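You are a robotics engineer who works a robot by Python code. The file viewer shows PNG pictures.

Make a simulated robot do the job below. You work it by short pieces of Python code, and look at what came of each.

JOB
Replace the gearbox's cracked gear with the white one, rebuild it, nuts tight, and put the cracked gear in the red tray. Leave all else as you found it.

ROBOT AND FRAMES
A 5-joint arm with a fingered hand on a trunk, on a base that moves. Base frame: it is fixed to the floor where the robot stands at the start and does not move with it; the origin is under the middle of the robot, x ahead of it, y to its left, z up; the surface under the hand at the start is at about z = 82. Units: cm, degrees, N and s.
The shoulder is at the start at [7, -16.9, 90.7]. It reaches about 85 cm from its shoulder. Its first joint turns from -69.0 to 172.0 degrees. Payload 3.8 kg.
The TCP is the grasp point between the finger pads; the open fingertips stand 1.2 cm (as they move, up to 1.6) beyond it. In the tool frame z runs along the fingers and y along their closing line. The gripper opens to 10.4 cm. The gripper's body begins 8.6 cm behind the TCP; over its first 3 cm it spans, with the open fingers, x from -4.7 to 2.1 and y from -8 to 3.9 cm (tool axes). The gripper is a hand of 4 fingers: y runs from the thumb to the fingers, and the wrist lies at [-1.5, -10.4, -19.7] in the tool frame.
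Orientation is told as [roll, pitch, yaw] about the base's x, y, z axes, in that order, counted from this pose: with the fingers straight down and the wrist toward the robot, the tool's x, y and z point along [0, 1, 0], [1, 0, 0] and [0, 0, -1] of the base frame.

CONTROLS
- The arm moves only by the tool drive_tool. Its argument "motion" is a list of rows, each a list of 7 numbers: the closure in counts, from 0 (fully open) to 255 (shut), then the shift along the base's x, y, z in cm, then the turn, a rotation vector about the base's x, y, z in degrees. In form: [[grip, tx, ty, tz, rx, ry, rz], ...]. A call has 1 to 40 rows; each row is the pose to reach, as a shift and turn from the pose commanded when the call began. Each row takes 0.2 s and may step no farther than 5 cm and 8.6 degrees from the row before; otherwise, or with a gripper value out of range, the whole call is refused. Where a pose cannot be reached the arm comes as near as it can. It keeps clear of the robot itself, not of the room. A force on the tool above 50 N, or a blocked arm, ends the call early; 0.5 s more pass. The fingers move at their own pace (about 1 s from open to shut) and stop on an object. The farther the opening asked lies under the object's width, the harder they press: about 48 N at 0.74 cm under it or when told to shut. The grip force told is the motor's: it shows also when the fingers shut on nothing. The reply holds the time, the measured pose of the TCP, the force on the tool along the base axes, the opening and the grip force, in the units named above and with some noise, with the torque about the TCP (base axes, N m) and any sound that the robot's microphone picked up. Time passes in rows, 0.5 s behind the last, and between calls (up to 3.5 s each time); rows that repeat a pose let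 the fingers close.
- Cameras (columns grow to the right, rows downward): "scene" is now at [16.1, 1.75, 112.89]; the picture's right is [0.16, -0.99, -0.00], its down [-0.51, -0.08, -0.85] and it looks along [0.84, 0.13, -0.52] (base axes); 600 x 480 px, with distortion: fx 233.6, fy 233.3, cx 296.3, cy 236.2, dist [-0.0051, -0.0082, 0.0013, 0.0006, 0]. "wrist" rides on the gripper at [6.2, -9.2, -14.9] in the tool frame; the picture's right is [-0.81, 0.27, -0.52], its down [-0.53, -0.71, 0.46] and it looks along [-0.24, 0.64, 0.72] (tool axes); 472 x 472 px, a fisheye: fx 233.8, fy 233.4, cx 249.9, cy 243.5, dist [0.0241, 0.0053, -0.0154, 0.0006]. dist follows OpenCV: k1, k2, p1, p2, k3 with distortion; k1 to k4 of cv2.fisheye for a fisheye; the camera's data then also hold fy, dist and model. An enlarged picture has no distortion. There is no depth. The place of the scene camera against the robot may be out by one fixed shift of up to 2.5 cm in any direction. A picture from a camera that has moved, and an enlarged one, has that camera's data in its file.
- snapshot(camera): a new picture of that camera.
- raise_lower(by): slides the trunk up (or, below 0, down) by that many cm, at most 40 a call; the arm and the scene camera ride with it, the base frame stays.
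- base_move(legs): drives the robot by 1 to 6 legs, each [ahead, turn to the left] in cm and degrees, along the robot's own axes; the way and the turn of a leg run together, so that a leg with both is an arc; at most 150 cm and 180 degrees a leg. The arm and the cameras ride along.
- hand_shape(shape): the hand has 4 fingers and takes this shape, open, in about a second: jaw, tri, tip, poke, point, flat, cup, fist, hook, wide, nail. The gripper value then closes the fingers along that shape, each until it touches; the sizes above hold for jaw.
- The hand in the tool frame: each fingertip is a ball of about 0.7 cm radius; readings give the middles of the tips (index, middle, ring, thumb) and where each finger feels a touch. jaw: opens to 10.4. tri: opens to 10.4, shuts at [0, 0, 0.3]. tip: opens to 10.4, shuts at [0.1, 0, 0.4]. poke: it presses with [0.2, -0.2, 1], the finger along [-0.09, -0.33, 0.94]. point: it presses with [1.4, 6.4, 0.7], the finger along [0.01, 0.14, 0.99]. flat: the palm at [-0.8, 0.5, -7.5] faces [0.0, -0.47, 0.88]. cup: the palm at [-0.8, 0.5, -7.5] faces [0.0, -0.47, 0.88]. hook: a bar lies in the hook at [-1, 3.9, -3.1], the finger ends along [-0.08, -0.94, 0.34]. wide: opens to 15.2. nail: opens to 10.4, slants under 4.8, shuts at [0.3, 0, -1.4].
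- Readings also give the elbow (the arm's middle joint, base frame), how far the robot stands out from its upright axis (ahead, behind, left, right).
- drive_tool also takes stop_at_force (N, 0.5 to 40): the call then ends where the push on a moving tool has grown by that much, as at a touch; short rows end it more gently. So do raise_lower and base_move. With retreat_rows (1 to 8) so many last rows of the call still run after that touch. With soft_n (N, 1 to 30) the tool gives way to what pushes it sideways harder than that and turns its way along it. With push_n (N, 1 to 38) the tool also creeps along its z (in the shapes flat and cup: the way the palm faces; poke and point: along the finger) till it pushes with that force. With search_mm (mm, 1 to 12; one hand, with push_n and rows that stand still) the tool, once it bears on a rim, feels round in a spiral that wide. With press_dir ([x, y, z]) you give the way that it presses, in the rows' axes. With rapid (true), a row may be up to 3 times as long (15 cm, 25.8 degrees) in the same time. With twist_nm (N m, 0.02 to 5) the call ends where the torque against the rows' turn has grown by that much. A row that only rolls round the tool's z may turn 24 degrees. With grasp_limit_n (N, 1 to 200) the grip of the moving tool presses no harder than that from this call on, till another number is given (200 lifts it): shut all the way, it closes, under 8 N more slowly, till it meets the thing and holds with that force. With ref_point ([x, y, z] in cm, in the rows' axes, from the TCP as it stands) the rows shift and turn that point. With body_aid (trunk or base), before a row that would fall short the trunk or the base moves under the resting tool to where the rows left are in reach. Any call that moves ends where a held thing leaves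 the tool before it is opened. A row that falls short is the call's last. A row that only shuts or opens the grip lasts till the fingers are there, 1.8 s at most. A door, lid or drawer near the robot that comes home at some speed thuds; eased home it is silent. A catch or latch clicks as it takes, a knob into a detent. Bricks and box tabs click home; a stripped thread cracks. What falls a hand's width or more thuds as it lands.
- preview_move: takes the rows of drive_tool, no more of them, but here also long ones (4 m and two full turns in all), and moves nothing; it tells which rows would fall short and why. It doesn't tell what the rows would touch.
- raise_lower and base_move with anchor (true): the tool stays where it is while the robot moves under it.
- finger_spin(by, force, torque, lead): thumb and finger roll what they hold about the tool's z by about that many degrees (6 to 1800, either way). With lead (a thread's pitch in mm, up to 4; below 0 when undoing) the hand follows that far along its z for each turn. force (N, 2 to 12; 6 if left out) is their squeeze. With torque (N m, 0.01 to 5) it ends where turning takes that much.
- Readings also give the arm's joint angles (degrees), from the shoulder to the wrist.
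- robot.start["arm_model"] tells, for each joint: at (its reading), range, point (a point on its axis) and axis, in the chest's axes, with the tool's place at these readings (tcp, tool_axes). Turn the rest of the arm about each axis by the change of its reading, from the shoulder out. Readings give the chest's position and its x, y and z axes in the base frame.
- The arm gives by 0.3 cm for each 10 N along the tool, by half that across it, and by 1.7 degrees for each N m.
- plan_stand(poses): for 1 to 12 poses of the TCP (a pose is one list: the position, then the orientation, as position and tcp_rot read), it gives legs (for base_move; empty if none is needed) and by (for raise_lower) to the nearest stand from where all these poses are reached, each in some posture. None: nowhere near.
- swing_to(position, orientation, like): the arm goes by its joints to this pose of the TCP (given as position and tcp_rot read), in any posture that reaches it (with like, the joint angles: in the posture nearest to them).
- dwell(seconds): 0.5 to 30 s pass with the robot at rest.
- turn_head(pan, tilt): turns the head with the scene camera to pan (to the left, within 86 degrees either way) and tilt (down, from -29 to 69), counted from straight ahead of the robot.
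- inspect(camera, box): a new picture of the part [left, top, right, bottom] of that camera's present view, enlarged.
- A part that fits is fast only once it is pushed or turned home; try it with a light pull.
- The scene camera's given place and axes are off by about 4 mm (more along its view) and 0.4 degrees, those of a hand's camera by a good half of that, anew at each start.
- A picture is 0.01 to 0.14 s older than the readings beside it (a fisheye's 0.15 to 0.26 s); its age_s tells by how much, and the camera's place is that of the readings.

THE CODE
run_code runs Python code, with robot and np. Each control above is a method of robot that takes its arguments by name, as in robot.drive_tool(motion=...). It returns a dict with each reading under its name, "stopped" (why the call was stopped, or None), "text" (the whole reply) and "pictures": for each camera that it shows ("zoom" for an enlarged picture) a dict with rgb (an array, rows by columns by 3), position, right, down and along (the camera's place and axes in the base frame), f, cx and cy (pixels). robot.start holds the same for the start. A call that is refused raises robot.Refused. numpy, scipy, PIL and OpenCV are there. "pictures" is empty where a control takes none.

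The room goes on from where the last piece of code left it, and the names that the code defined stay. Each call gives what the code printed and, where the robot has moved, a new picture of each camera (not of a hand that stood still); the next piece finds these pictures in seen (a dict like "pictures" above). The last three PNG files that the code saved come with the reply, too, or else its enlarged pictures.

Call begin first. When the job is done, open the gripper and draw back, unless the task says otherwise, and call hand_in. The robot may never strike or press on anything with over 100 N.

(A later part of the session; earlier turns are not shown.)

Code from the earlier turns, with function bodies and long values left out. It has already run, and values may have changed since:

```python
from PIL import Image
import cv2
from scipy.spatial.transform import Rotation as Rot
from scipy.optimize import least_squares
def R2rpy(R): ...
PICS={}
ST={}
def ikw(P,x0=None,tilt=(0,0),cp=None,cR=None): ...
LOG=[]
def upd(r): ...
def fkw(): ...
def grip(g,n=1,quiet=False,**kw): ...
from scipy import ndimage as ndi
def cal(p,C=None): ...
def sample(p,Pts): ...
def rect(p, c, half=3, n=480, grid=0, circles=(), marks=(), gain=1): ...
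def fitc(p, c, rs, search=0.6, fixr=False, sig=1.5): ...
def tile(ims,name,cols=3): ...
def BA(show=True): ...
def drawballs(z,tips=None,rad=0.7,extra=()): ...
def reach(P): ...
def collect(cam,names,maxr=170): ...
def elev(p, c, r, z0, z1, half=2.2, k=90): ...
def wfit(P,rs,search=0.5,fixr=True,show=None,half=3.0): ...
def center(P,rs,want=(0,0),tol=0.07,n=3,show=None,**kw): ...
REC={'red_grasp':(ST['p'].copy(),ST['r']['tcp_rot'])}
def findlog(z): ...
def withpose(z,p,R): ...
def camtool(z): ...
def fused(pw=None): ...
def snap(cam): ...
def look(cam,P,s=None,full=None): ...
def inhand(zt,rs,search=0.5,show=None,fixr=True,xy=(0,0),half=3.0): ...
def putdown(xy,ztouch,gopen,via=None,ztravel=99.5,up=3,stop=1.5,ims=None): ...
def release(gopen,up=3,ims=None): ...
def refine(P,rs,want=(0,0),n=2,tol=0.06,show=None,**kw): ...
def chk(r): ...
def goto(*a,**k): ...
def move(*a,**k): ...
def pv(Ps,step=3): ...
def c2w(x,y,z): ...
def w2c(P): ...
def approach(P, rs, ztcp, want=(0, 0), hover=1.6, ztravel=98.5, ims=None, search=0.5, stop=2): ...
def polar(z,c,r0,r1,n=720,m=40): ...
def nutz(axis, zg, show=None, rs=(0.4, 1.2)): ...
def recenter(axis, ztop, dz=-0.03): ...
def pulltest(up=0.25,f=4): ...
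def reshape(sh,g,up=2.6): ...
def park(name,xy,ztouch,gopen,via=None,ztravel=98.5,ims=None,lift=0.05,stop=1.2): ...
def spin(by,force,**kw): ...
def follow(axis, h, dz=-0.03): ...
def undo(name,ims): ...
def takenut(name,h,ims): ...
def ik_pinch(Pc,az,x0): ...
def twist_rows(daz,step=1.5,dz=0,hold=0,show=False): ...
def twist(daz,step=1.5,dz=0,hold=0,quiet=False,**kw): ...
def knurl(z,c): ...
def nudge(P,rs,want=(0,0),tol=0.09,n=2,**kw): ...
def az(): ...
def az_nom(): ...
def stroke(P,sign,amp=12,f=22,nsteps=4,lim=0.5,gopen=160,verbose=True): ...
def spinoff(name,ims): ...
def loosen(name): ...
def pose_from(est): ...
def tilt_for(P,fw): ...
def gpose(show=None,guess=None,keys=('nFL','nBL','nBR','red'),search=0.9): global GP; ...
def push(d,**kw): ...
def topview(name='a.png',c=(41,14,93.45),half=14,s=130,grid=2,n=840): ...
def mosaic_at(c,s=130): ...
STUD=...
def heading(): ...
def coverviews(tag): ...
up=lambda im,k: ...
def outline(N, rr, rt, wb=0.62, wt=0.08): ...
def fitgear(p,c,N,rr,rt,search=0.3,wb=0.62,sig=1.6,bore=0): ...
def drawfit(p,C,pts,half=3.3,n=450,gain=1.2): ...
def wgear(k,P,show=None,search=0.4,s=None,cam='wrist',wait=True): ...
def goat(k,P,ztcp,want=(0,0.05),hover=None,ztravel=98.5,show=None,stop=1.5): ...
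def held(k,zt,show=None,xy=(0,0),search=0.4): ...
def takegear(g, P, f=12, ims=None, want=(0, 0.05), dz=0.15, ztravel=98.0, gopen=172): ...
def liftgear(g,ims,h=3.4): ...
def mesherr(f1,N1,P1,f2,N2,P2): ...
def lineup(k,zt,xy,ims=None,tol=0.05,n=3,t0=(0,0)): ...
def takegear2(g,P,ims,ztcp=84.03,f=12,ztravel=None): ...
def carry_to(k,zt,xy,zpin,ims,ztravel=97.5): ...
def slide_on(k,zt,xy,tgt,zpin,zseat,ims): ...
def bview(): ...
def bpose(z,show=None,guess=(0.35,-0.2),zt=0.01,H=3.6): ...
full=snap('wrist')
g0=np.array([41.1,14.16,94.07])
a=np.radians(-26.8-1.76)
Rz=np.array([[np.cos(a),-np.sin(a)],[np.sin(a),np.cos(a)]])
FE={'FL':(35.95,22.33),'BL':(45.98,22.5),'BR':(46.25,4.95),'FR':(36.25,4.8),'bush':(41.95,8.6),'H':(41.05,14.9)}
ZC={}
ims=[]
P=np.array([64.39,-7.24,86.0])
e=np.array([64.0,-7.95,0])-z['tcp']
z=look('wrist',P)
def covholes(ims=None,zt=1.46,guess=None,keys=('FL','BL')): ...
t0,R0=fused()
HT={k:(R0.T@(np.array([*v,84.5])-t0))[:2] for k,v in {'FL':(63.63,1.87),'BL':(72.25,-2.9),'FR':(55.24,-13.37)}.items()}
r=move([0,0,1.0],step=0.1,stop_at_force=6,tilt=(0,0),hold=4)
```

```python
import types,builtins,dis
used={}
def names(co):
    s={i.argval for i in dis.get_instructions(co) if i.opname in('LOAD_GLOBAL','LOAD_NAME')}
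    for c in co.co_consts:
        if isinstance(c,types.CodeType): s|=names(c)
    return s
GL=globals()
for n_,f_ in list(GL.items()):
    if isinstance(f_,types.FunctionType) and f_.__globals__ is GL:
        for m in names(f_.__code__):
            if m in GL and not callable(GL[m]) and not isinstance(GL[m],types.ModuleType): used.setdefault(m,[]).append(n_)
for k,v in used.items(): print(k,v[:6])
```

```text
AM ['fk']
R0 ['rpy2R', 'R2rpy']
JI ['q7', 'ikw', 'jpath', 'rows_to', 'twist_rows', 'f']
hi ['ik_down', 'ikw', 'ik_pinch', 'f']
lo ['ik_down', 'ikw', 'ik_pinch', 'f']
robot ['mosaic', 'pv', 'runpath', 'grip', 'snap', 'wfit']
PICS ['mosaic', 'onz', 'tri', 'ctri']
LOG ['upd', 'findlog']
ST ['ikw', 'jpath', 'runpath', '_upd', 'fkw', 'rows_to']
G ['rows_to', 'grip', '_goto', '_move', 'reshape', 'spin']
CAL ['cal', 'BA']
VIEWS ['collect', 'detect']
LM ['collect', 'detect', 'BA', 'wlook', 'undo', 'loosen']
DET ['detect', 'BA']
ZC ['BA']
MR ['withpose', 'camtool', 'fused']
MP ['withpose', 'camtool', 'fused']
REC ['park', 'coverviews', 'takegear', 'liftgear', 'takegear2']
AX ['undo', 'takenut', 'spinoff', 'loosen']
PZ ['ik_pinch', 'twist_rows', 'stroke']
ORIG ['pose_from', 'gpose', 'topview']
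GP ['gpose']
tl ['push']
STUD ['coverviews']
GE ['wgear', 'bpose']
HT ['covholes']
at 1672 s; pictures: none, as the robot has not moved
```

```python
R0=np.array([[0,1,0],[1,0,0],[0,0,-1.]])
upd(robot.dwell(seconds=0.5)); print(ST['r']['tcp_rot'],R2rpy(fkw()[1]),R2rpy(fused()[1]),fused()[0],ST['p'])
HT={'FL':(8.4,-4.9),'BL':(8.3,5.0),'FR':(-9.1,-5.2)}
ims=[]
h1=covholes(ims,keys=('FL','BL','FR'))
# the same holes in the old grasp, cover seated on the studs
for tag in ('cov0','cov1'):
    for k in ('FL','BL'):
        z=REC[tag][k]; P=np.array([*STUD['n'+k],93.5]); c,r_,s=fitc(z,P,[0.2],search=0.4,fixr=True)
        print(tag,k,'stud top',c,z['tR'].T@(c-z['tcp']),z['tcp'],R2rpy(z['tR']))
tile(ims,'a.png',cols=4)
```

```text
[-0.2, 0.2, -27.6] [ -0.25   0.13 -27.7 ] [ -0.22   0.17 -27.66] [64.08 -7.92 86.91] [64.08 -7.91 86.86]
FL world [63.53  1.99 85.43] tool [ 8.52 -5.08  1.46] 0.25
BL world [72.14 -2.7  85.4 ] tool [8.36 4.72 1.46] 0.2
FR world [ 55.22 -13.15  85.5 ] tool [-8.74 -5.41  1.46] 0.19
len 9.81 yaw -28.57 hand yaw -27.66 [64.08 -7.92 86.91]
cov0 FL stud top [35.97 22.46 93.5 ] [ 8.45 -4.87  0.59] [41.1  14.16 94.07] [0.08 0.05 1.76]
cov0 BL stud top [46.12 22.66 93.5 ] [8.34 5.28 0.58] [41.1  14.16 94.07] [0.08 0.05 1.76]
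cov1 FL stud top [35.96 22.47 93.5 ] [ 8.42 -4.9   1.03] [41.12 14.2  94.52] [0.07 0.02 1.77]
cov1 BL stud top [46.06 22.67 93.5 ] [8.31 5.2  1.03] [41.12 14.2  94.52] [0.07 0.02 1.77]
at 1673 s; pictures: scene, wrist, a.png
```

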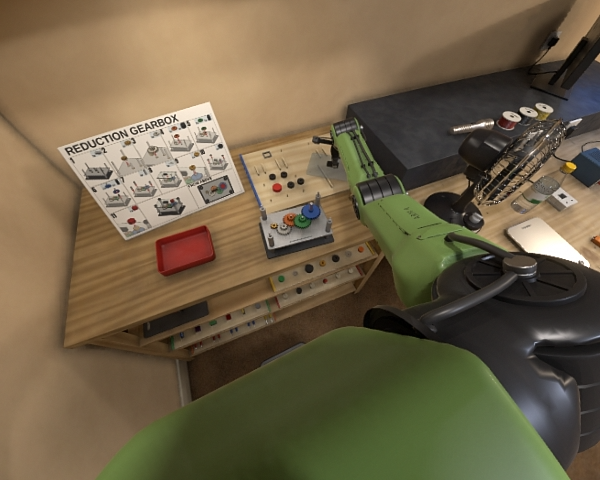

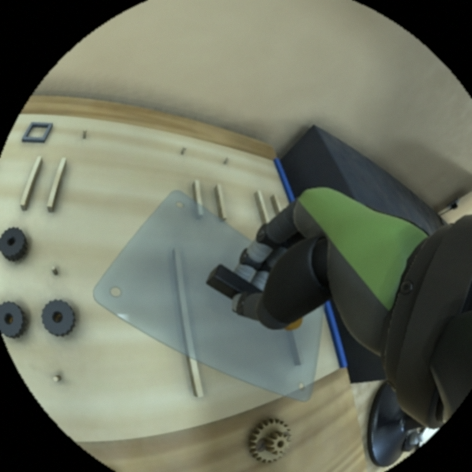

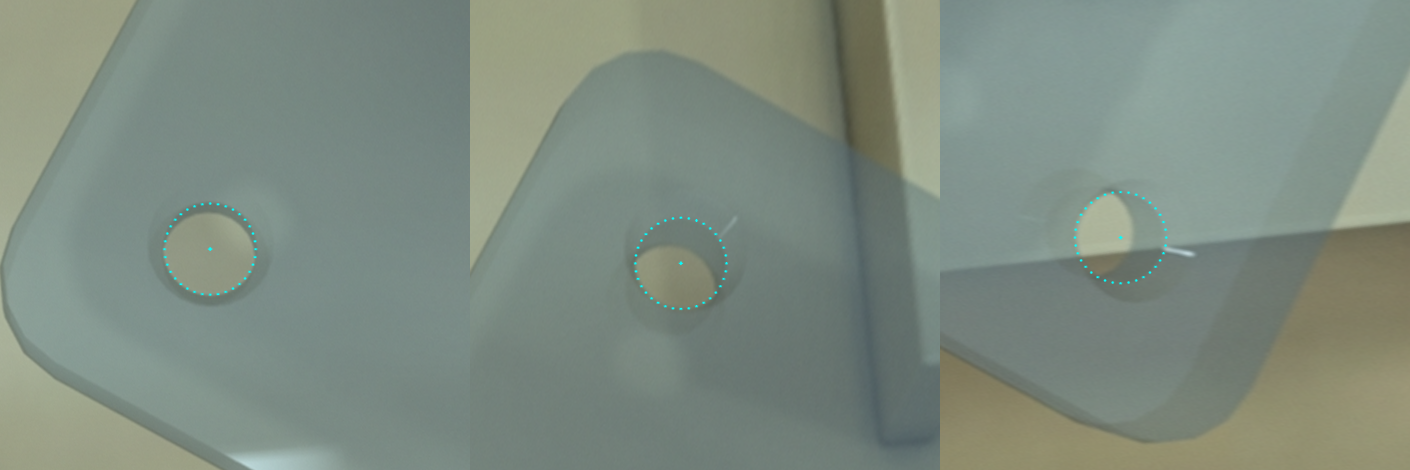

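```python
HT={'FL':(8.56,-5.0),'BL':(8.40,4.98),'FR':(-9.01,-5.34)}
r=goto([[64.08,-7.92,99.3]],step=0.7); 
h2=covholes(None,zt=1.76,keys=('FL','BL','FR'))
r=goto([[41.26,14.05,99.3]],step=1.0,hold=2)
ims=[]
h3=covholes(ims,zt=1.76,keys=('FL','BL','FR'))
full=snap('wrist'); SW={}
for k in ('FL','BL','FR'):
    P=np.array([STUD['n'+k][0],STUD['n'+k][1]+0.1,93.55]); z=look('wrist',P,s=60,full=full); c,r_,s=fitc(z,P,[0.19],search=0.35,fixr=True); SW[k]=c
    print(k,'stud',c,'hole-stud',(h3[k][0]-c)[:2]); ims.append(rect(z,P,half=1.8,n=470,circles=[(c[0],c[1],0.19)]))
tile(ims,'a.png',cols=3)
```

```text
p [64.07, -7.89, 99.52] rot [-0.1, 0.2, -31.4] F [-0.2, 0.3, -1.9] T [0.03, -0.02, 0.0] w 0.74 gf 20.4  {'touch': [[0.79, 0.49, 0.34], [-0.68, 0.48, 0.39], None, [0.06, -0.88, 0.24]]}
FL world [64.25  2.04 97.7 ] tool [ 8.59 -5.01  1.76] 0.27
BL world [72.59 -3.41 97.66] tool [8.29 4.94 1.76] 0.22
FR world [ 54.63 -12.76  97.72] tool [-9.05 -5.5   1.76] 0.2
len 9.96 yaw -33.19 hand yaw -31.47 [64.05 -7.91 99.45]
p [41.21, 14.0, 99.28] rot [0.2, 0.2, 0.5] F [-0.3, 0.6, -1.3] T [0.01, -0.01, -0.03] w 0.85 gf 20.4  {'mean force': [-0.12, 0.14, -1.91], 'touch': [[0.9, 0.58, 0.48], [-1.02, 0.52, 0.4], None, [0.08, -0.85, 0.3]]}
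FL world [36.33 22.79 97.53] tool [ 8.8  -4.8   1.76] 0.25
BL world [46.39 22.59 97.52] tool [8.5  5.26 1.76] 0.18
FR world [35.75  5.49 97.48] tool [-8.49 -5.55  1.76] 0.15
len 10.07 yaw -1.14 hand yaw 0.57 [41.22 14.03 99.26]
FL stud [36.   22.5  93.55] hole-stud [0.33 0.29]
BL stud [46.07 22.68 93.55] hole-stud [ 0.32 -0.09]
FR stud [36.32  4.81 93.55] hole-stud [-0.58  0.68]
at 1686 s; pictures: scene, wrist, a.png
```

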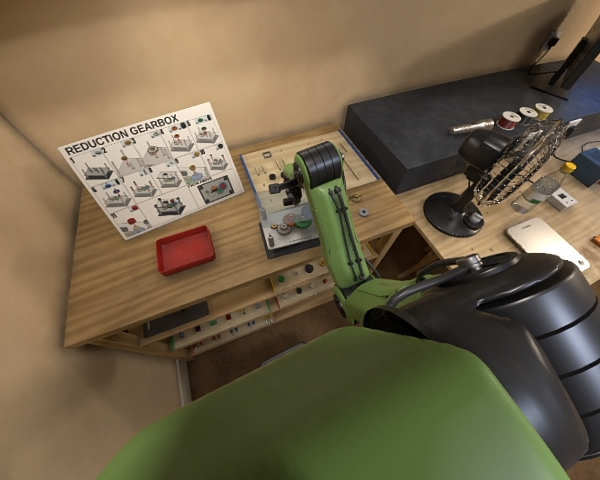

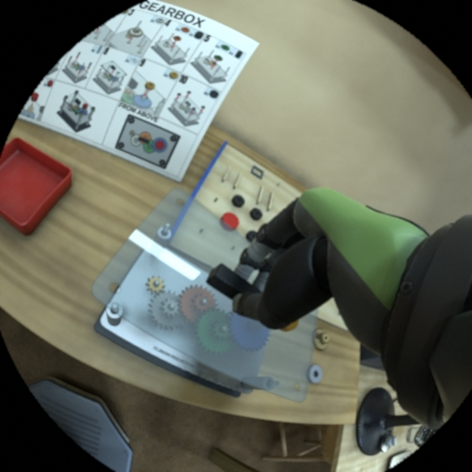

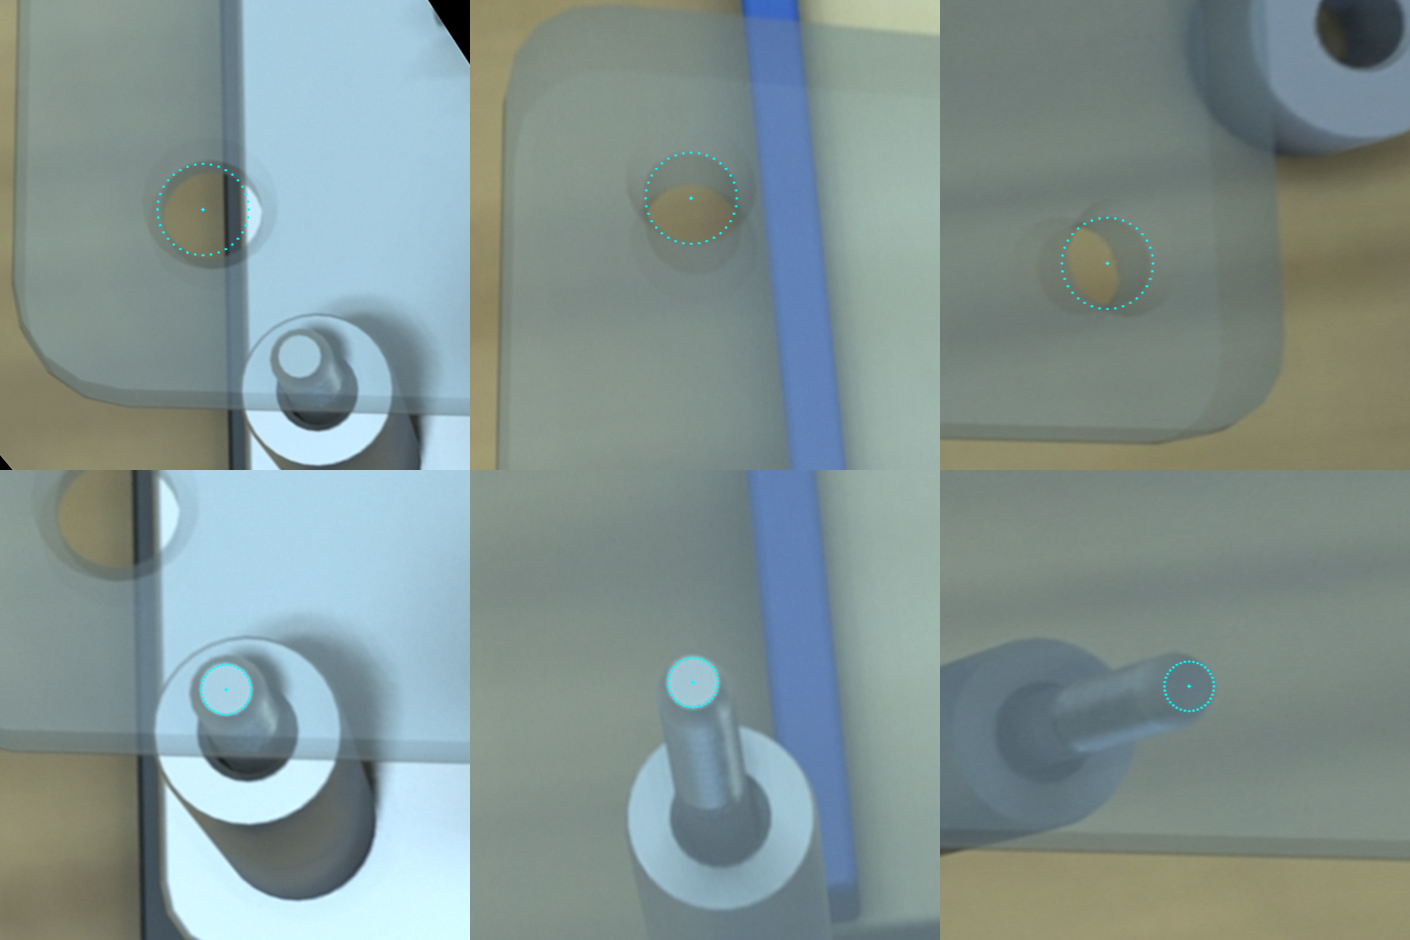

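```python
_=twist_rows(1.4,show=True)
Pq=np.array([41.2,13.8,95.5])
for dz in (0,3,6,9):
    x,t,R,_=ikw(Pq,cp=ST['cp']+[0,0,dz]); print('trunk',dz,R2rpy(R),np.round(x))
for dh in (-1,-1.5,-2):
    Rh=Rot.from_euler('z',dh,degrees=True).as_matrix(); b=np.array([*ST['r']['robot x, y, heading'][:2],0])
    x,t,R,_=ikw(Pq,cp=b+Rh@(ST['cp']-b),cR=Rh@ST['cR']); print('head',dh,R2rpy(R),np.round(x))
print(ST['r']['robot x, y, heading'],ST['r']['trunk travel left (down, up)'])
ims=[]
zz=look('scene',[41.5,8,96.5],s=70); ims.append(zz['rgb'])
zz=look('scene',[41.5,20,96.5],s=70); ims.append(zz['rgb'])
tile(ims,'a.png',cols=2)
print(ST['r']['fingertips'],ST['r']['touch'])
```

```text
[  17.    5.  127. -107.    7.] [-0.67  0.    2.04] tilt 0.6671312745585152
trunk 0 [-0.   -0.    0.71] [ 12.   6. 124. -99.  10.]
trunk 3 [-0.   -0.    1.16] [  9.   6. 121. -93.   9.]
trunk 6 [-0.   -0.    1.64] [  6.   6. 118. -87.   9.]
trunk 9 [-0.   -0.    2.11] [  4.   5. 114. -81.   9.]
head -1 [-0.   -0.    1.81] [ 12.   4. 124. -99.   7.]
head -1.5 [-0.   -0.    2.36] [ 13.   4. 123. -99.   6.]
head -2 [-0.  -0.   2.9] [ 13.   3. 123. -99.   5.]
[-10.69, 24.76, 9.5] [-74.7, 19.3]
[[0.93, 0.94, 0.38], [-1.08, 1.06, 0.42], [-2.6, -0.37, -6.65], [0.03, -1.3, 0.13]] [[0.92, 0.55, 0.39], [-1.1, 0.45, 0.44], None, [-0.04, -0.84, 0.31]]
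at 1686 s; pictures: a.png
```

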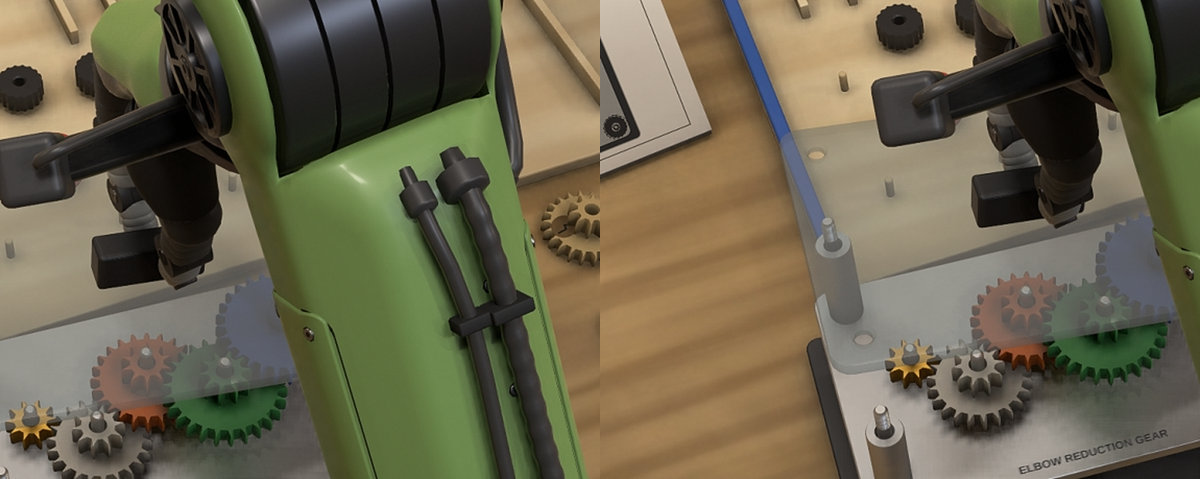

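```python
def lensfit(z,P,r=0.375,h=0.33,search=0.5,show=None):
    p=cal(z); P=np.array(P,float); half=r+search+0.35; res=0.0125; n=int(2*half/res)+1
    g=np.linspace(-half,half,n); X,Y=np.meshgrid(P[0]+g,P[1]+g,indexing='ij'); res=g[1]-g[0]
    im=np.log(sample(p,np.stack([X,Y,np.full_like(X,P[2])],-1)).astype(np.float32)+12)
    gx=ndi.gaussian_filter(im,(1.8,1.8,0),order=(1,0,0)); gy=ndi.gaussian_filter(im,(1.8,1.8,0),order=(0,1,0))
    Jxx=(gx*gx).sum(-1); Jxy=(gx*gy).sum(-1); Jyy=(gy*gy).sum(-1)
    v=P-p['position']; d=v[:2]/abs(v[2])*h/2
    A=np.linspace(0,2*np.pi,72,endpoint=False); U=np.c_[np.cos(A),np.sin(A)]
    pts=[];nr=[]
    for s in (1,-1):
        q=s*d+r*U; m=np.linalg.norm(q+s*d,axis=1)<=r; pts.append(q[m]); nr.append(U[m])
    pts=np.vstack(pts); nr=np.vstack(nr)
    def sc(dx,dy,order=1):
        I=(np.add.outer(dx,pts[:,0])+half)/res; J=(np.add.outer(dy,pts[:,1])+half)/res
        m=lambda M: ndi.map_coordinates(M,[I,J],order=order,mode='nearest')
        return (np.maximum(m(Jxx)*nr[:,0]**2+2*m(Jxy)*nr[:,0]*nr[:,1]+m(Jyy)*nr[:,1]**2,0)**0.25).mean(-1)
    dd=np.arange(-search,search+1e-6,0.0125); DX,DY=np.meshgrid(dd,dd,indexing='ij'); S=sc(DX.ravel(),DY.ravel()); i=S.argmax()
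    C=P+[DX.ravel()[i],DY.ravel()[i],0]
    if show is not None: show.append(drawfit(z,C,pts+C[:2],half=1.0,n=310,gain=1.0))
    return C,S[i]
def toolray(z,C):
    o=cal(z)['position']; return z['tR'].T@(o-z['tcp']),z['tR'].T@(C-o)/np.linalg.norm(C-o)
ims=[]; RAYS={}
for nm,hh in (('h1',h1),('h2',h2),('h3',h3)):
    RAYS[nm]={}
    for k in ('FL','BL','FR'):
        c,t,z=hh[k]; o,dv=toolray(z,c); t2=o+dv*(1.92-o[2])/dv[2]
        C,s=lensfit(z,z['tcp']+z['tR']@t2,search=0.3,show=ims); RAYS[nm][k]=toolray(z,C)
        print(nm,k,z['tR'].T@(C-z['tcp']),round(s,2))
tile(ims,'a.png',cols=3)
```

```text
h1 FL [ 8.57 -5.    1.92] 0.26
h1 BL [8.4  5.   1.92] 0.22
h1 FR [-9.04 -5.34  1.92] 0.23
h2 FL [ 8.63 -4.94  1.92] 0.29
h2 BL [8.3  4.97 1.92] 0.25
h2 FR [-9.07 -5.5   1.92] 0.23
h3 FL [ 8.83 -4.72  1.92] 0.23
h3 BL [8.53 5.28 1.92] 0.17
h3 FR [-8.52 -5.57  1.92] 0.15
at 1686 s; pictures: a.png
```

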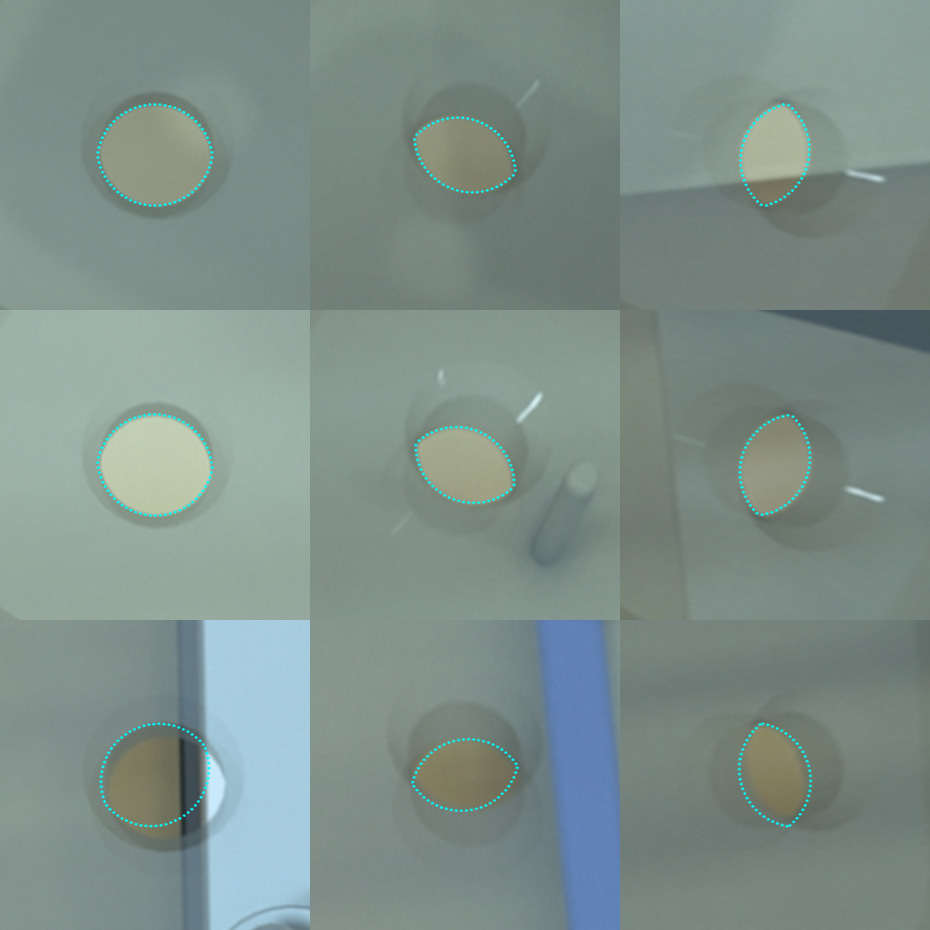

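```python
CM={'FL':np.array([8.8,-5.0,0]),'BL':np.array([8.8,5.0,0]),'FR':np.array([-8.8,-5.0,0]),'BR':np.array([-8.8,5.0,0]),'bush':np.array([-5.07,0.77,0])}
def covsolve(rays,wt=None):
    def f(x):
        Rm_=Rot.from_rotvec(np.radians(x[3:])).as_matrix(); res=[]
        for k,(o,d) in rays.items():
            q=x[:3]+Rm_@CM[k]-o; res+=list(np.cross(q,d)/(0.025*(wt or {}).get(k,1)))
        res+=[(x[2]-1.92)/0.1,x[3]/0.8,x[4]/4]
        return res
    s=least_squares(f,[-0.3,-0.2,1.92,0,0,1]); x=s.x
    return x,Rot.from_rotvec(np.radians(x[3:])).as_matrix(),s.cost
z=h3['FL'][2]; RAYS['h3']['FL']=toolray(z,z['tcp']+z['tR']@np.array([8.76,-4.80,1.92]))
for nm in RAYS:
    x,Rc,cost=covsolve(RAYS[nm]); print(nm,x,round(cost,2),{k:x[:3]+Rc@v for k,v in CM.items()})
SWs={'FL':np.array([35.99,22.49]),'BL':np.array([46.03,22.67]),'FR':np.array([36.31,4.87]),'BR':np.array([46.33,5.05]),'bush':np.array([41.98,8.68])}
def coverr(x,Rc,tcp,tR):
    W={k:tcp+tR@(x[:3]+Rc@v) for k,v in CM.items()}
    d=(W['FL']+W['BL']-W['FR']-W['BR']); yaw=np.degrees(np.arctan2(-d[0],d[1]))
    print('yaw %.2f'%yaw,{k:np.r_[W[k][:2]-SWs[k],W[k][2]].round(2).tolist() for k in W})
    return W,yaw
coverr(x,Rc,z['tcp'],z['tR'])
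print(SW)
```

```text
h1 [-0.31 -0.18  1.9   0.09  0.07  1.04] 0.1 {'FL': array([ 8.57, -5.02,  1.88]), 'BL': array([8.39, 4.98, 1.9 ]), 'FR': array([-9.02, -5.34,  1.91]), 'BR': array([-9.2 ,  4.66,  1.92]), 'bush': array([-5.4 ,  0.5 ,  1.91])}
h2 [-0.32 -0.23  1.91  0.14 -0.8   1.97] 0.17 {'FL': array([ 8.65, -4.92,  2.02]), 'BL': array([8.31, 5.07, 2.04]), 'FR': array([-8.94, -5.53,  1.77]), 'BR': array([-9.28,  4.47,  1.8 ]), 'bush': array([-5.41,  0.37,  1.84])}
h3 [-0.2  -0.21  1.96  1.01  2.86  1.58] 4.4 {'FL': array([ 8.72, -4.96,  1.43]), 'BL': array([8.45, 5.03, 1.62]), 'FR': array([-8.85, -5.46,  2.31]), 'BR': array([-9.12,  4.54,  2.49]), 'bush': array([-5.28,  0.41,  2.23])}
yaw -1.05 {'FL': [0.18, 0.22, 97.86], 'BL': [0.13, -0.14, 97.66], 'FR': [-0.47, 0.26, 96.94], 'BR': [-0.49, -0.09, 96.74], 'bush': [-0.3, 0.08, 97.02]}
{'FL': array([36.  , 22.5 , 93.55]), 'BL': array([46.07, 22.68, 93.55]), 'FR': array([36.32,  4.81, 93.55])}
at 1686 s; pictures: none, as the robot has not moved
```

```python
CX={'x':x,'R':Rc}
def covmeas(ims=None,search=0.25,keys=('FL','BL','FR')):
    upd(robot.dwell(seconds=0.5)); full=snap('wrist'); rays={}
    for k in keys:
        t=CX['x'][:3]+CX['R']@CM[k]; P=full['tcp']+full['tR']@t; z=look('wrist',P,s=60,full=full)
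        C,s=lensfit(z,P,search=search,show=ims); rays[k]=toolray(z,C); CX[k]=z
    x,Rc,cost=covsolve(rays); CX['x'],CX['R']=x,Rc
    print('in hand',x,'cost %.1f'%cost,'tcp',full['tcp'],R2rpy(full['tR']))
    return coverr(x,Rc,full['tcp'],full['tR'])
ims=[]
r=move([0.15,-0.05,-0.9],step=0.1,stop_at_force=2.5,tilt=(0,0))
r=twist(1.8,step=0.25,hold=3)
W,yaw=covmeas(ims)
tile(ims,'a.png',cols=3)
```

```text
p [41.43, 14.08, 98.35] rot [0.0, -0.1, 1.1] F [-0.3, -0.3, -2.4] T [0.02, -0.03, -0.02] w 0.78 gf 19.5  {'touch': [[0.95, 0.45, 0.4], [-1.14, 0.47, 0.38], None, [-0.05, -0.89, 0.35]]}
p [41.43, 14.07, 98.34] rot [-1.4, 0.0, 3.1] F [0.1, -0.1, -1.6] T [0.02, -0.01, -0.03] w 0.82 gf 19.7  {'mean force': [0.37, -0.11, -2.11], 'touch': [[0.9, 0.44, 0.34], [-1.1, 0.46, 0.43], None, [-0.09, -0.84, 0.34]]}
in hand [-0.22 -0.21  1.95  1.04  5.23 -0.76] cost 4.4 tcp [41.36 13.98 98.34] [-1.35 -0.1   2.93]
yaw 3.65 {'FL': [-0.37, -0.35, 97.07], 'BL': [-0.43, 0.12, 96.91], 'FR': [0.43, -0.25, 95.88], 'BR': [0.39, 0.22, 95.72], 'bush': [0.28, 0.03, 96.04]}
at 1691 s; pictures: scene, wrist, a.png
```

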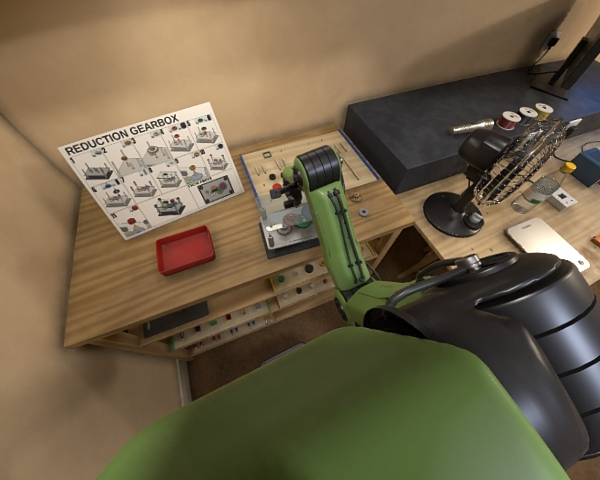

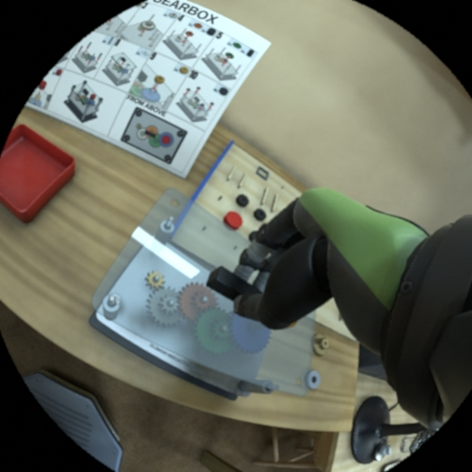

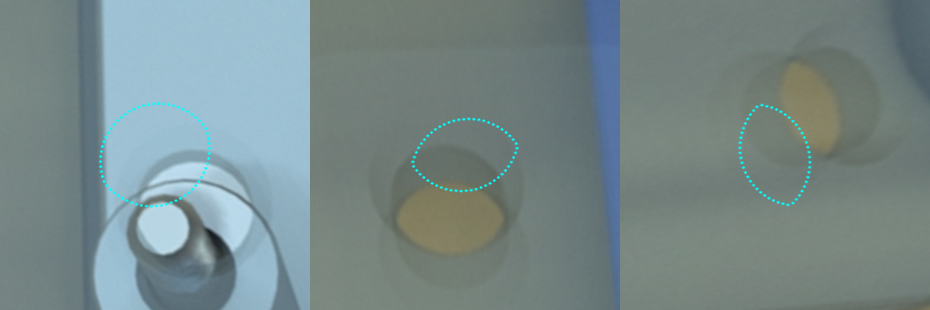

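```python
ims=[]; rays={}
for k,g_ in (('FL',(8.3,-5.5)),('BL',(8.85,4.5)),('FR',(-8.85,-4.7))):
    z=CX[k]; P=z['tcp']+z['tR']@np.array([*g_,1.92])
    ims.append(rect(z,P,half=1.5,n=470,grid=0.5))
    C,s=lensfit(z,P,search=0.45); rays[k]=toolray(z,C); print(k,z['tR'].T@(C-z['tcp']),s)
full=snap('wrist'); z=look('wrist',full['tcp']+full['tR']@np.array([0.5,0,0]),full=full); ims.append(drawballs(z))
zz=look('scene',[41.5,14,97],s=45); ims.append(cv2.resize(zz['rgb'],(470,376)))
ims.append(rect(z,full['tcp']+full['tR']@np.array([0.5,0,-0.05]),half=3,n=470,grid=1,gain=1.6))
tile(ims,'a.png',cols=3); print(ST['r']['fingertips'],ST['r']['touch'])
```

```text
FL [ 8.41 -5.87  1.92] 0.3007002027466415
BL [8.87 4.85 1.92] 0.177995747763809
FR [-8.62 -4.99  1.91] 0.13923959898044533
[[0.88, 0.88, 0.3], [-1.08, 1.06, 0.42], [-2.6, -0.37, -6.65], [-0.05, -1.45, 0.22]] [[0.94, 0.42, 0.21], [-1.07, 0.52, 0.41], None, [-0.16, -0.89, 0.2]]
at 1691 s; pictures: a.png
```

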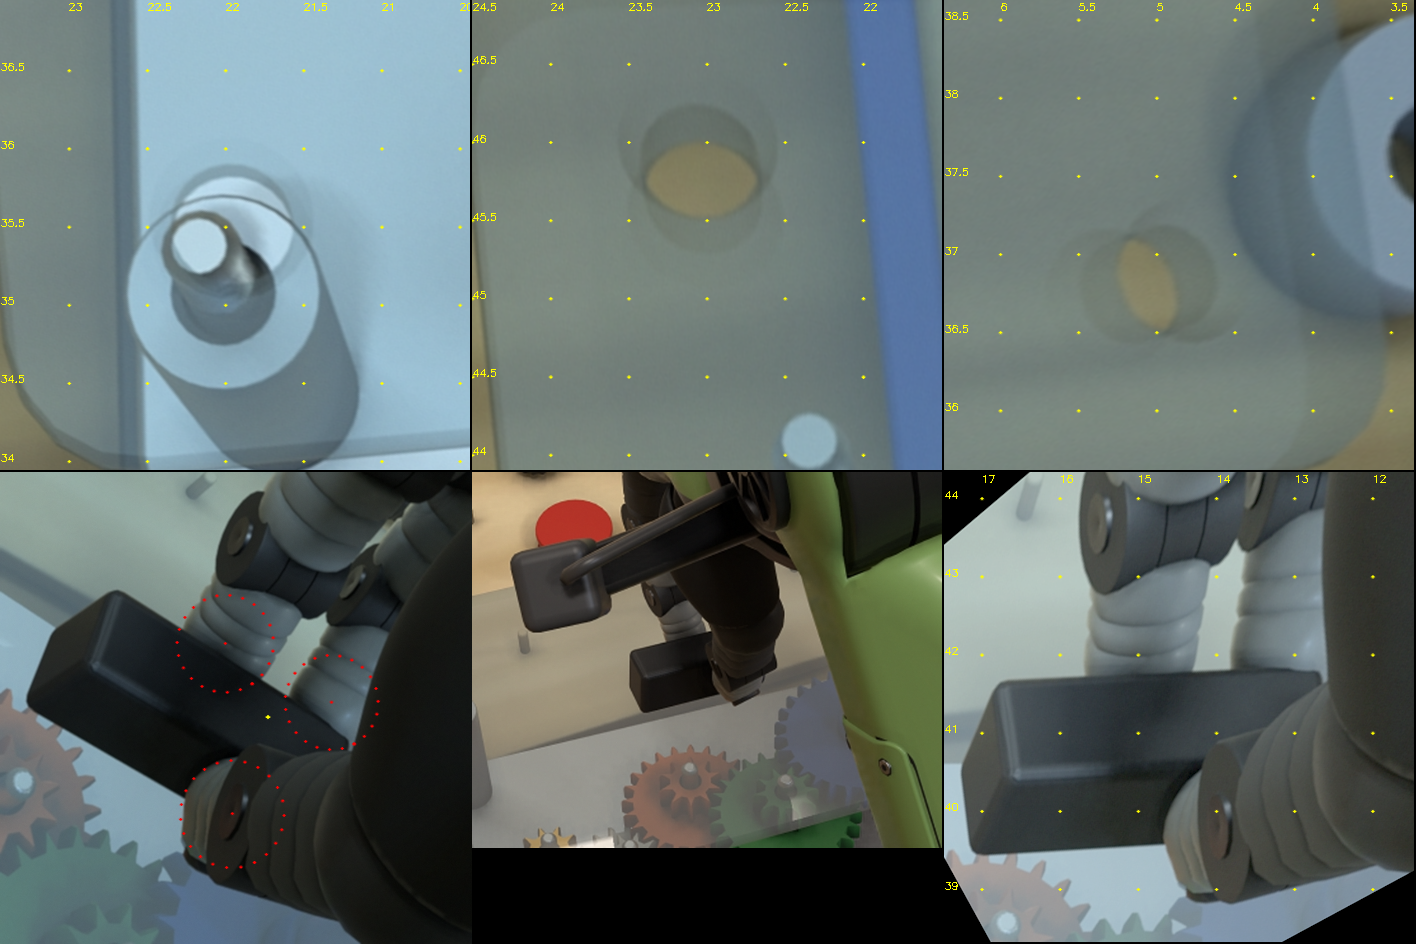

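```python
ims=[]
for i in range(3):
    r=upd(robot.dwell(seconds=0.7)); full=snap('wrist'); print(r['time_s'],r['fingertips'],R2rpy(full['tR']),full['tcp'],full.get('age_s'))
    for k,g_ in (('FL',(8.3,-5.5)),('BL',(8.85,4.5)),('FR',(-8.85,-4.7))):
        P=full['tcp']+full['tR']@np.array([*g_,1.92]); z=look('wrist',P,s=70,full=full)
        ims.append(rect(z,P,half=1.5,n=470,grid=0.5))
    z=look('wrist',full['tcp']+full['tR']@np.array([0.5,0,0]),full=full)
    ims.append(rect(z,full['tcp']+full['tR']@np.array([0.5,0,-0.05]),half=3,n=470,grid=1,gain=1.6))
tile(ims,'a.png',cols=4)
```

```text
1691.8 [[0.88, 0.88, 0.43], [-1.08, 1.06, 0.42], [-2.6, -0.37, -6.65], [-0.1, -1.48, 0.26]] [-1.35 -0.1   2.93] [41.36 13.97 98.34] 0.184
1692.5 [[0.88, 0.88, 0.43], [-1.08, 1.06, 0.42], [-2.6, -0.37, -6.65], [-0.1, -1.48, 0.26]] [-1.35 -0.1   2.93] [41.36 13.97 98.34] 0.186
1693.2 [[0.88, 0.88, 0.43], [-1.08, 1.06, 0.42], [-2.6, -0.37, -6.65], [-0.1, -1.48, 0.26]] [-1.35 -0.1   2.93] [41.36 13.98 98.34] 0.187
at 1693 s; pictures: scene, wrist, a.png
```

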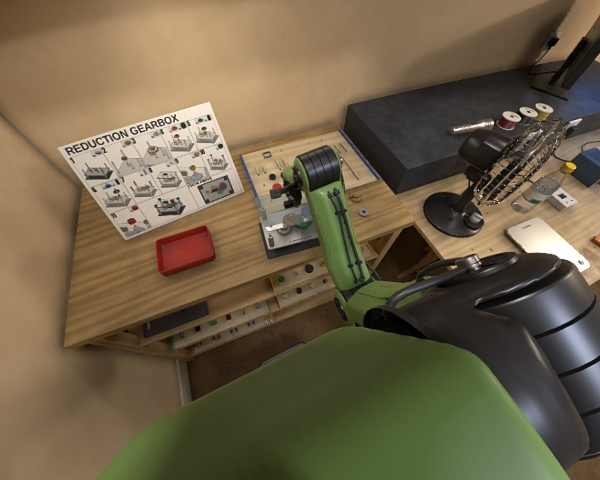

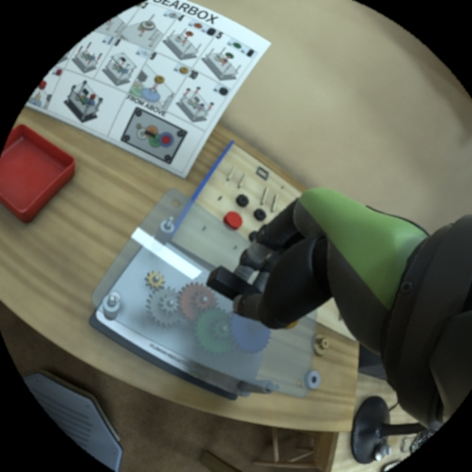

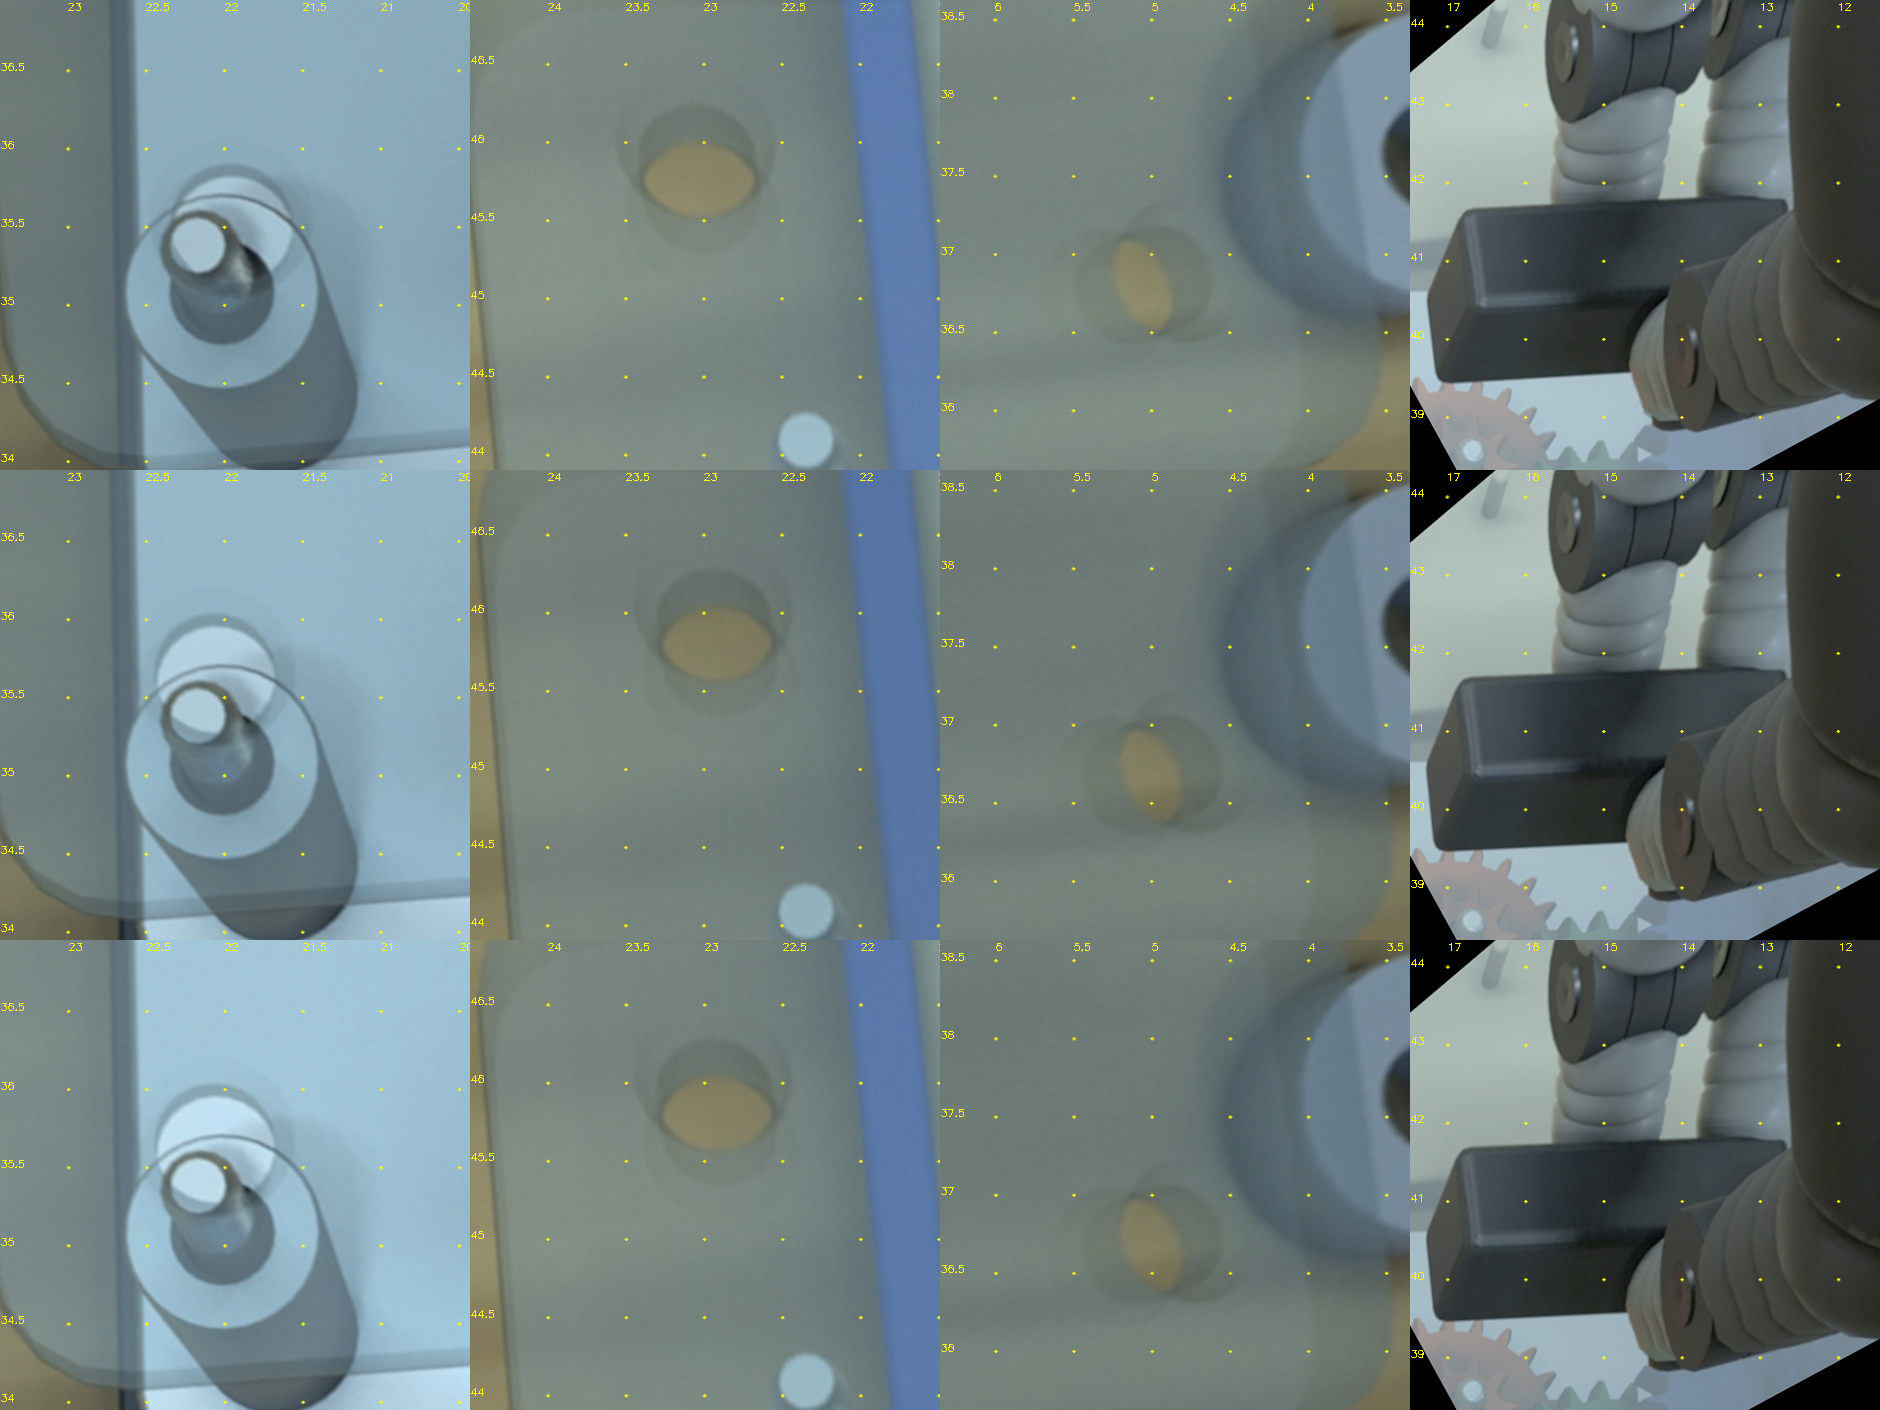

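```python
def holemap(z,P,search=0.9):
    p=cal(z); P=np.array(P,float); half=0.5+search+0.45; res=0.0125; n=int(2*half/res)+1
    g=np.linspace(-half,half,n); X,Y=np.meshgrid(P[0]+g,P[1]+g,indexing='ij'); res=g[1]-g[0]
    im=np.log(sample(p,np.stack([X,Y,np.full_like(X,P[2])],-1)).astype(np.float32)+12)
    gx=ndi.gaussian_filter(im,(1.8,1.8,0),order=(1,0,0)); gy=ndi.gaussian_filter(im,(1.8,1.8,0),order=(0,1,0))
    Jxx=(gx*gx).sum(-1); Jxy=(gx*gy).sum(-1); Jyy=(gy*gy).sum(-1); tr=Jxx+Jyy; den=tr+np.median(tr)*6
    v=P-p['position']; sl=v[:2]/abs(v[2])
    A=np.linspace(0,2*np.pi,48,endpoint=False); U=np.c_[np.cos(A),np.sin(A)]
    pts=np.vstack([sl*0.165+0.38*U,-sl*0.165+0.38*U]); nr=np.vstack([U,U])
    dd=np.arange(-search,search+1e-6,0.02); DX,DY=np.meshgrid(dd,dd,indexing='ij')
    I=(np.add.outer(DX.ravel(),pts[:,0])+half)/res; J=(np.add.outer(DY.ravel(),pts[:,1])+half)/res
    m=lambda M: ndi.map_coordinates(M/den,[I,J],order=1,mode='nearest')
    S=(m(Jxx)*(nr[:,0]**2-nr[:,1]**2)+4*m(Jxy)*nr[:,0]*nr[:,1]+m(Jyy)*(nr[:,1]**2-nr[:,0]**2)).mean(-1)
    return dd,S.reshape(DX.shape),pts
def covmeas(ims=None,keys=('FL','BL','FR'),wait=0.6):
    if wait: upd(robot.dwell(seconds=wait))
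    full=snap('wrist'); cand={}; D={}
    for k in keys:
        t=CX['x'][:3]+CX['R']@CM[k]; P=full['tcp']+full['tR']@t; z=look('wrist',P,s=75,full=full)
        dd,S,pts=holemap(z,P); mx=(S==ndi.maximum_filter(S,7)); ij=np.argwhere(mx); ij=ij[np.argsort(-S[mx])[:4]]
        cand[k]=[(S[i,j],P+[dd[i],dd[j],0]) for i,j in ij]; D[k]=(z,pts); CX[k]=z
    import itertools; best=None
    for cb in itertools.product(*[cand[k] for k in keys]):
        rays={k:toolray(D[k][0],c[1]) for k,c in zip(keys,cb)}; x,Rc,cost=covsolve(rays); sc=sum(c[0] for c in cb)-0.02*cost
        if best is None or sc>best[0]: best=(sc,x,Rc,cost,cb)
    sc,x,Rc,cost,cb=best; CX['x'],CX['R']=x,Rc
    if ims is not None:
        for k,c in zip(keys,cb): ims.append(drawfit(D[k][0],c[1],D[k][1]+c[1][:2],half=1.3,n=400,gain=1.0))
    print('in hand',x,'cost %.1f'%cost,'sc',[round(float(c[0]),2) for c in cb],'tcp',full['tcp'],R2rpy(full['tR']))
    return coverr(x,Rc,full['tcp'],full['tR'])
ims=[]
W,yaw=covmeas(ims)
tile(ims,'a.png',cols=3)
```

```text
in hand [-0.26 -0.24  2.01  0.61  3.7  -1.5 ] cost 2.3 sc [0.58, 0.52, 0.44] tcp [41.36 13.98 98.34] [-1.35 -0.1   2.93]
yaw 4.41 {'FL': [-0.51, -0.45, 96.74], 'BL': [-0.58, 0.14, 96.65], 'FR': [0.52, -0.37, 96.02], 'BR': [0.47, 0.23, 95.93], 'bush': [0.32, -0.01, 96.12]}
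at 1694 s; pictures: scene, wrist, a.png
```

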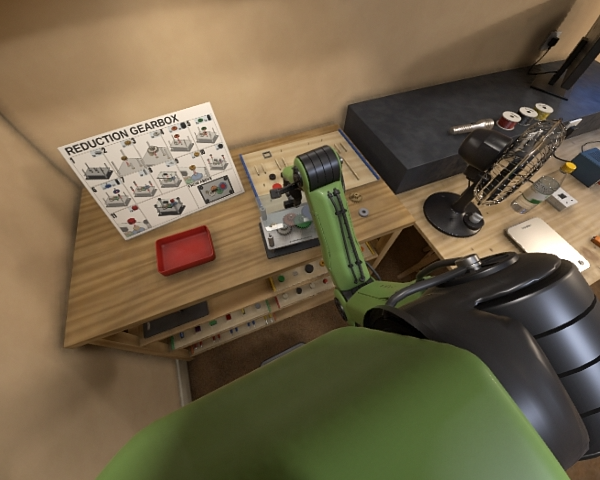

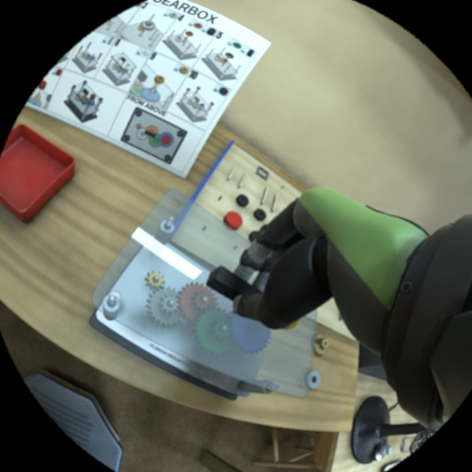

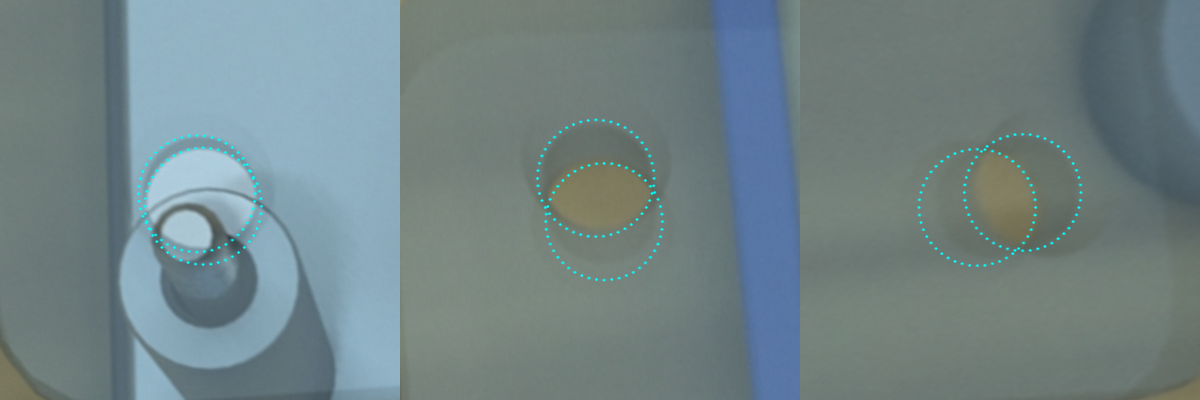

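```python
ims=[]
r=twist(-2.4,step=0.2,hold=3)
W,yaw=covmeas(ims)
W,yaw=covmeas(ims,wait=1.0)
tile(ims,'a.png',cols=3)
```

```text
p [41.39, 14.03, 98.36] rot [0.1, 0.2, 0.5] F [0.1, 1.2, -1.7] T [0.04, 0.02, -0.02] w 0.79 gf 19.8  {'mean force': [-0.06, 0.36, -2.07], 'touch': [[0.83, 0.44, 0.27], [-0.92, 0.45, 0.35], None, [-0.11, -0.9, 0.29]]}
in hand [-0.24 -0.29  1.97  0.22  6.2  -4.97] cost 1.6 sc [0.69, 0.58, 0.35] tcp [41.36 13.97 98.37] [0.05 0.15 0.55]
yaw 5.51 {'FL': [-0.74, -0.54, 97.37], 'BL': [-0.83, 0.24, 97.35], 'FR': [0.62, -0.33, 95.45], 'BR': [0.55, 0.45, 95.43], 'bush': [0.34, 0.1, 95.84]}
in hand [-0.25 -0.33  1.96 -0.25  6.29 -5.07] cost 1.4 sc [0.59, 0.52, 0.35] tcp [41.36 13.97 98.37] [0.05 0.15 0.56]
yaw 5.65 {'FL': [-0.8, -0.56, 97.35], 'BL': [-0.89, 0.24, 97.41], 'FR': [0.6, -0.35, 95.41], 'BR': [0.54, 0.45, 95.47], 'bush': [0.31, 0.1, 95.86]}
at 1699 s; pictures: scene, wrist, a.png
```

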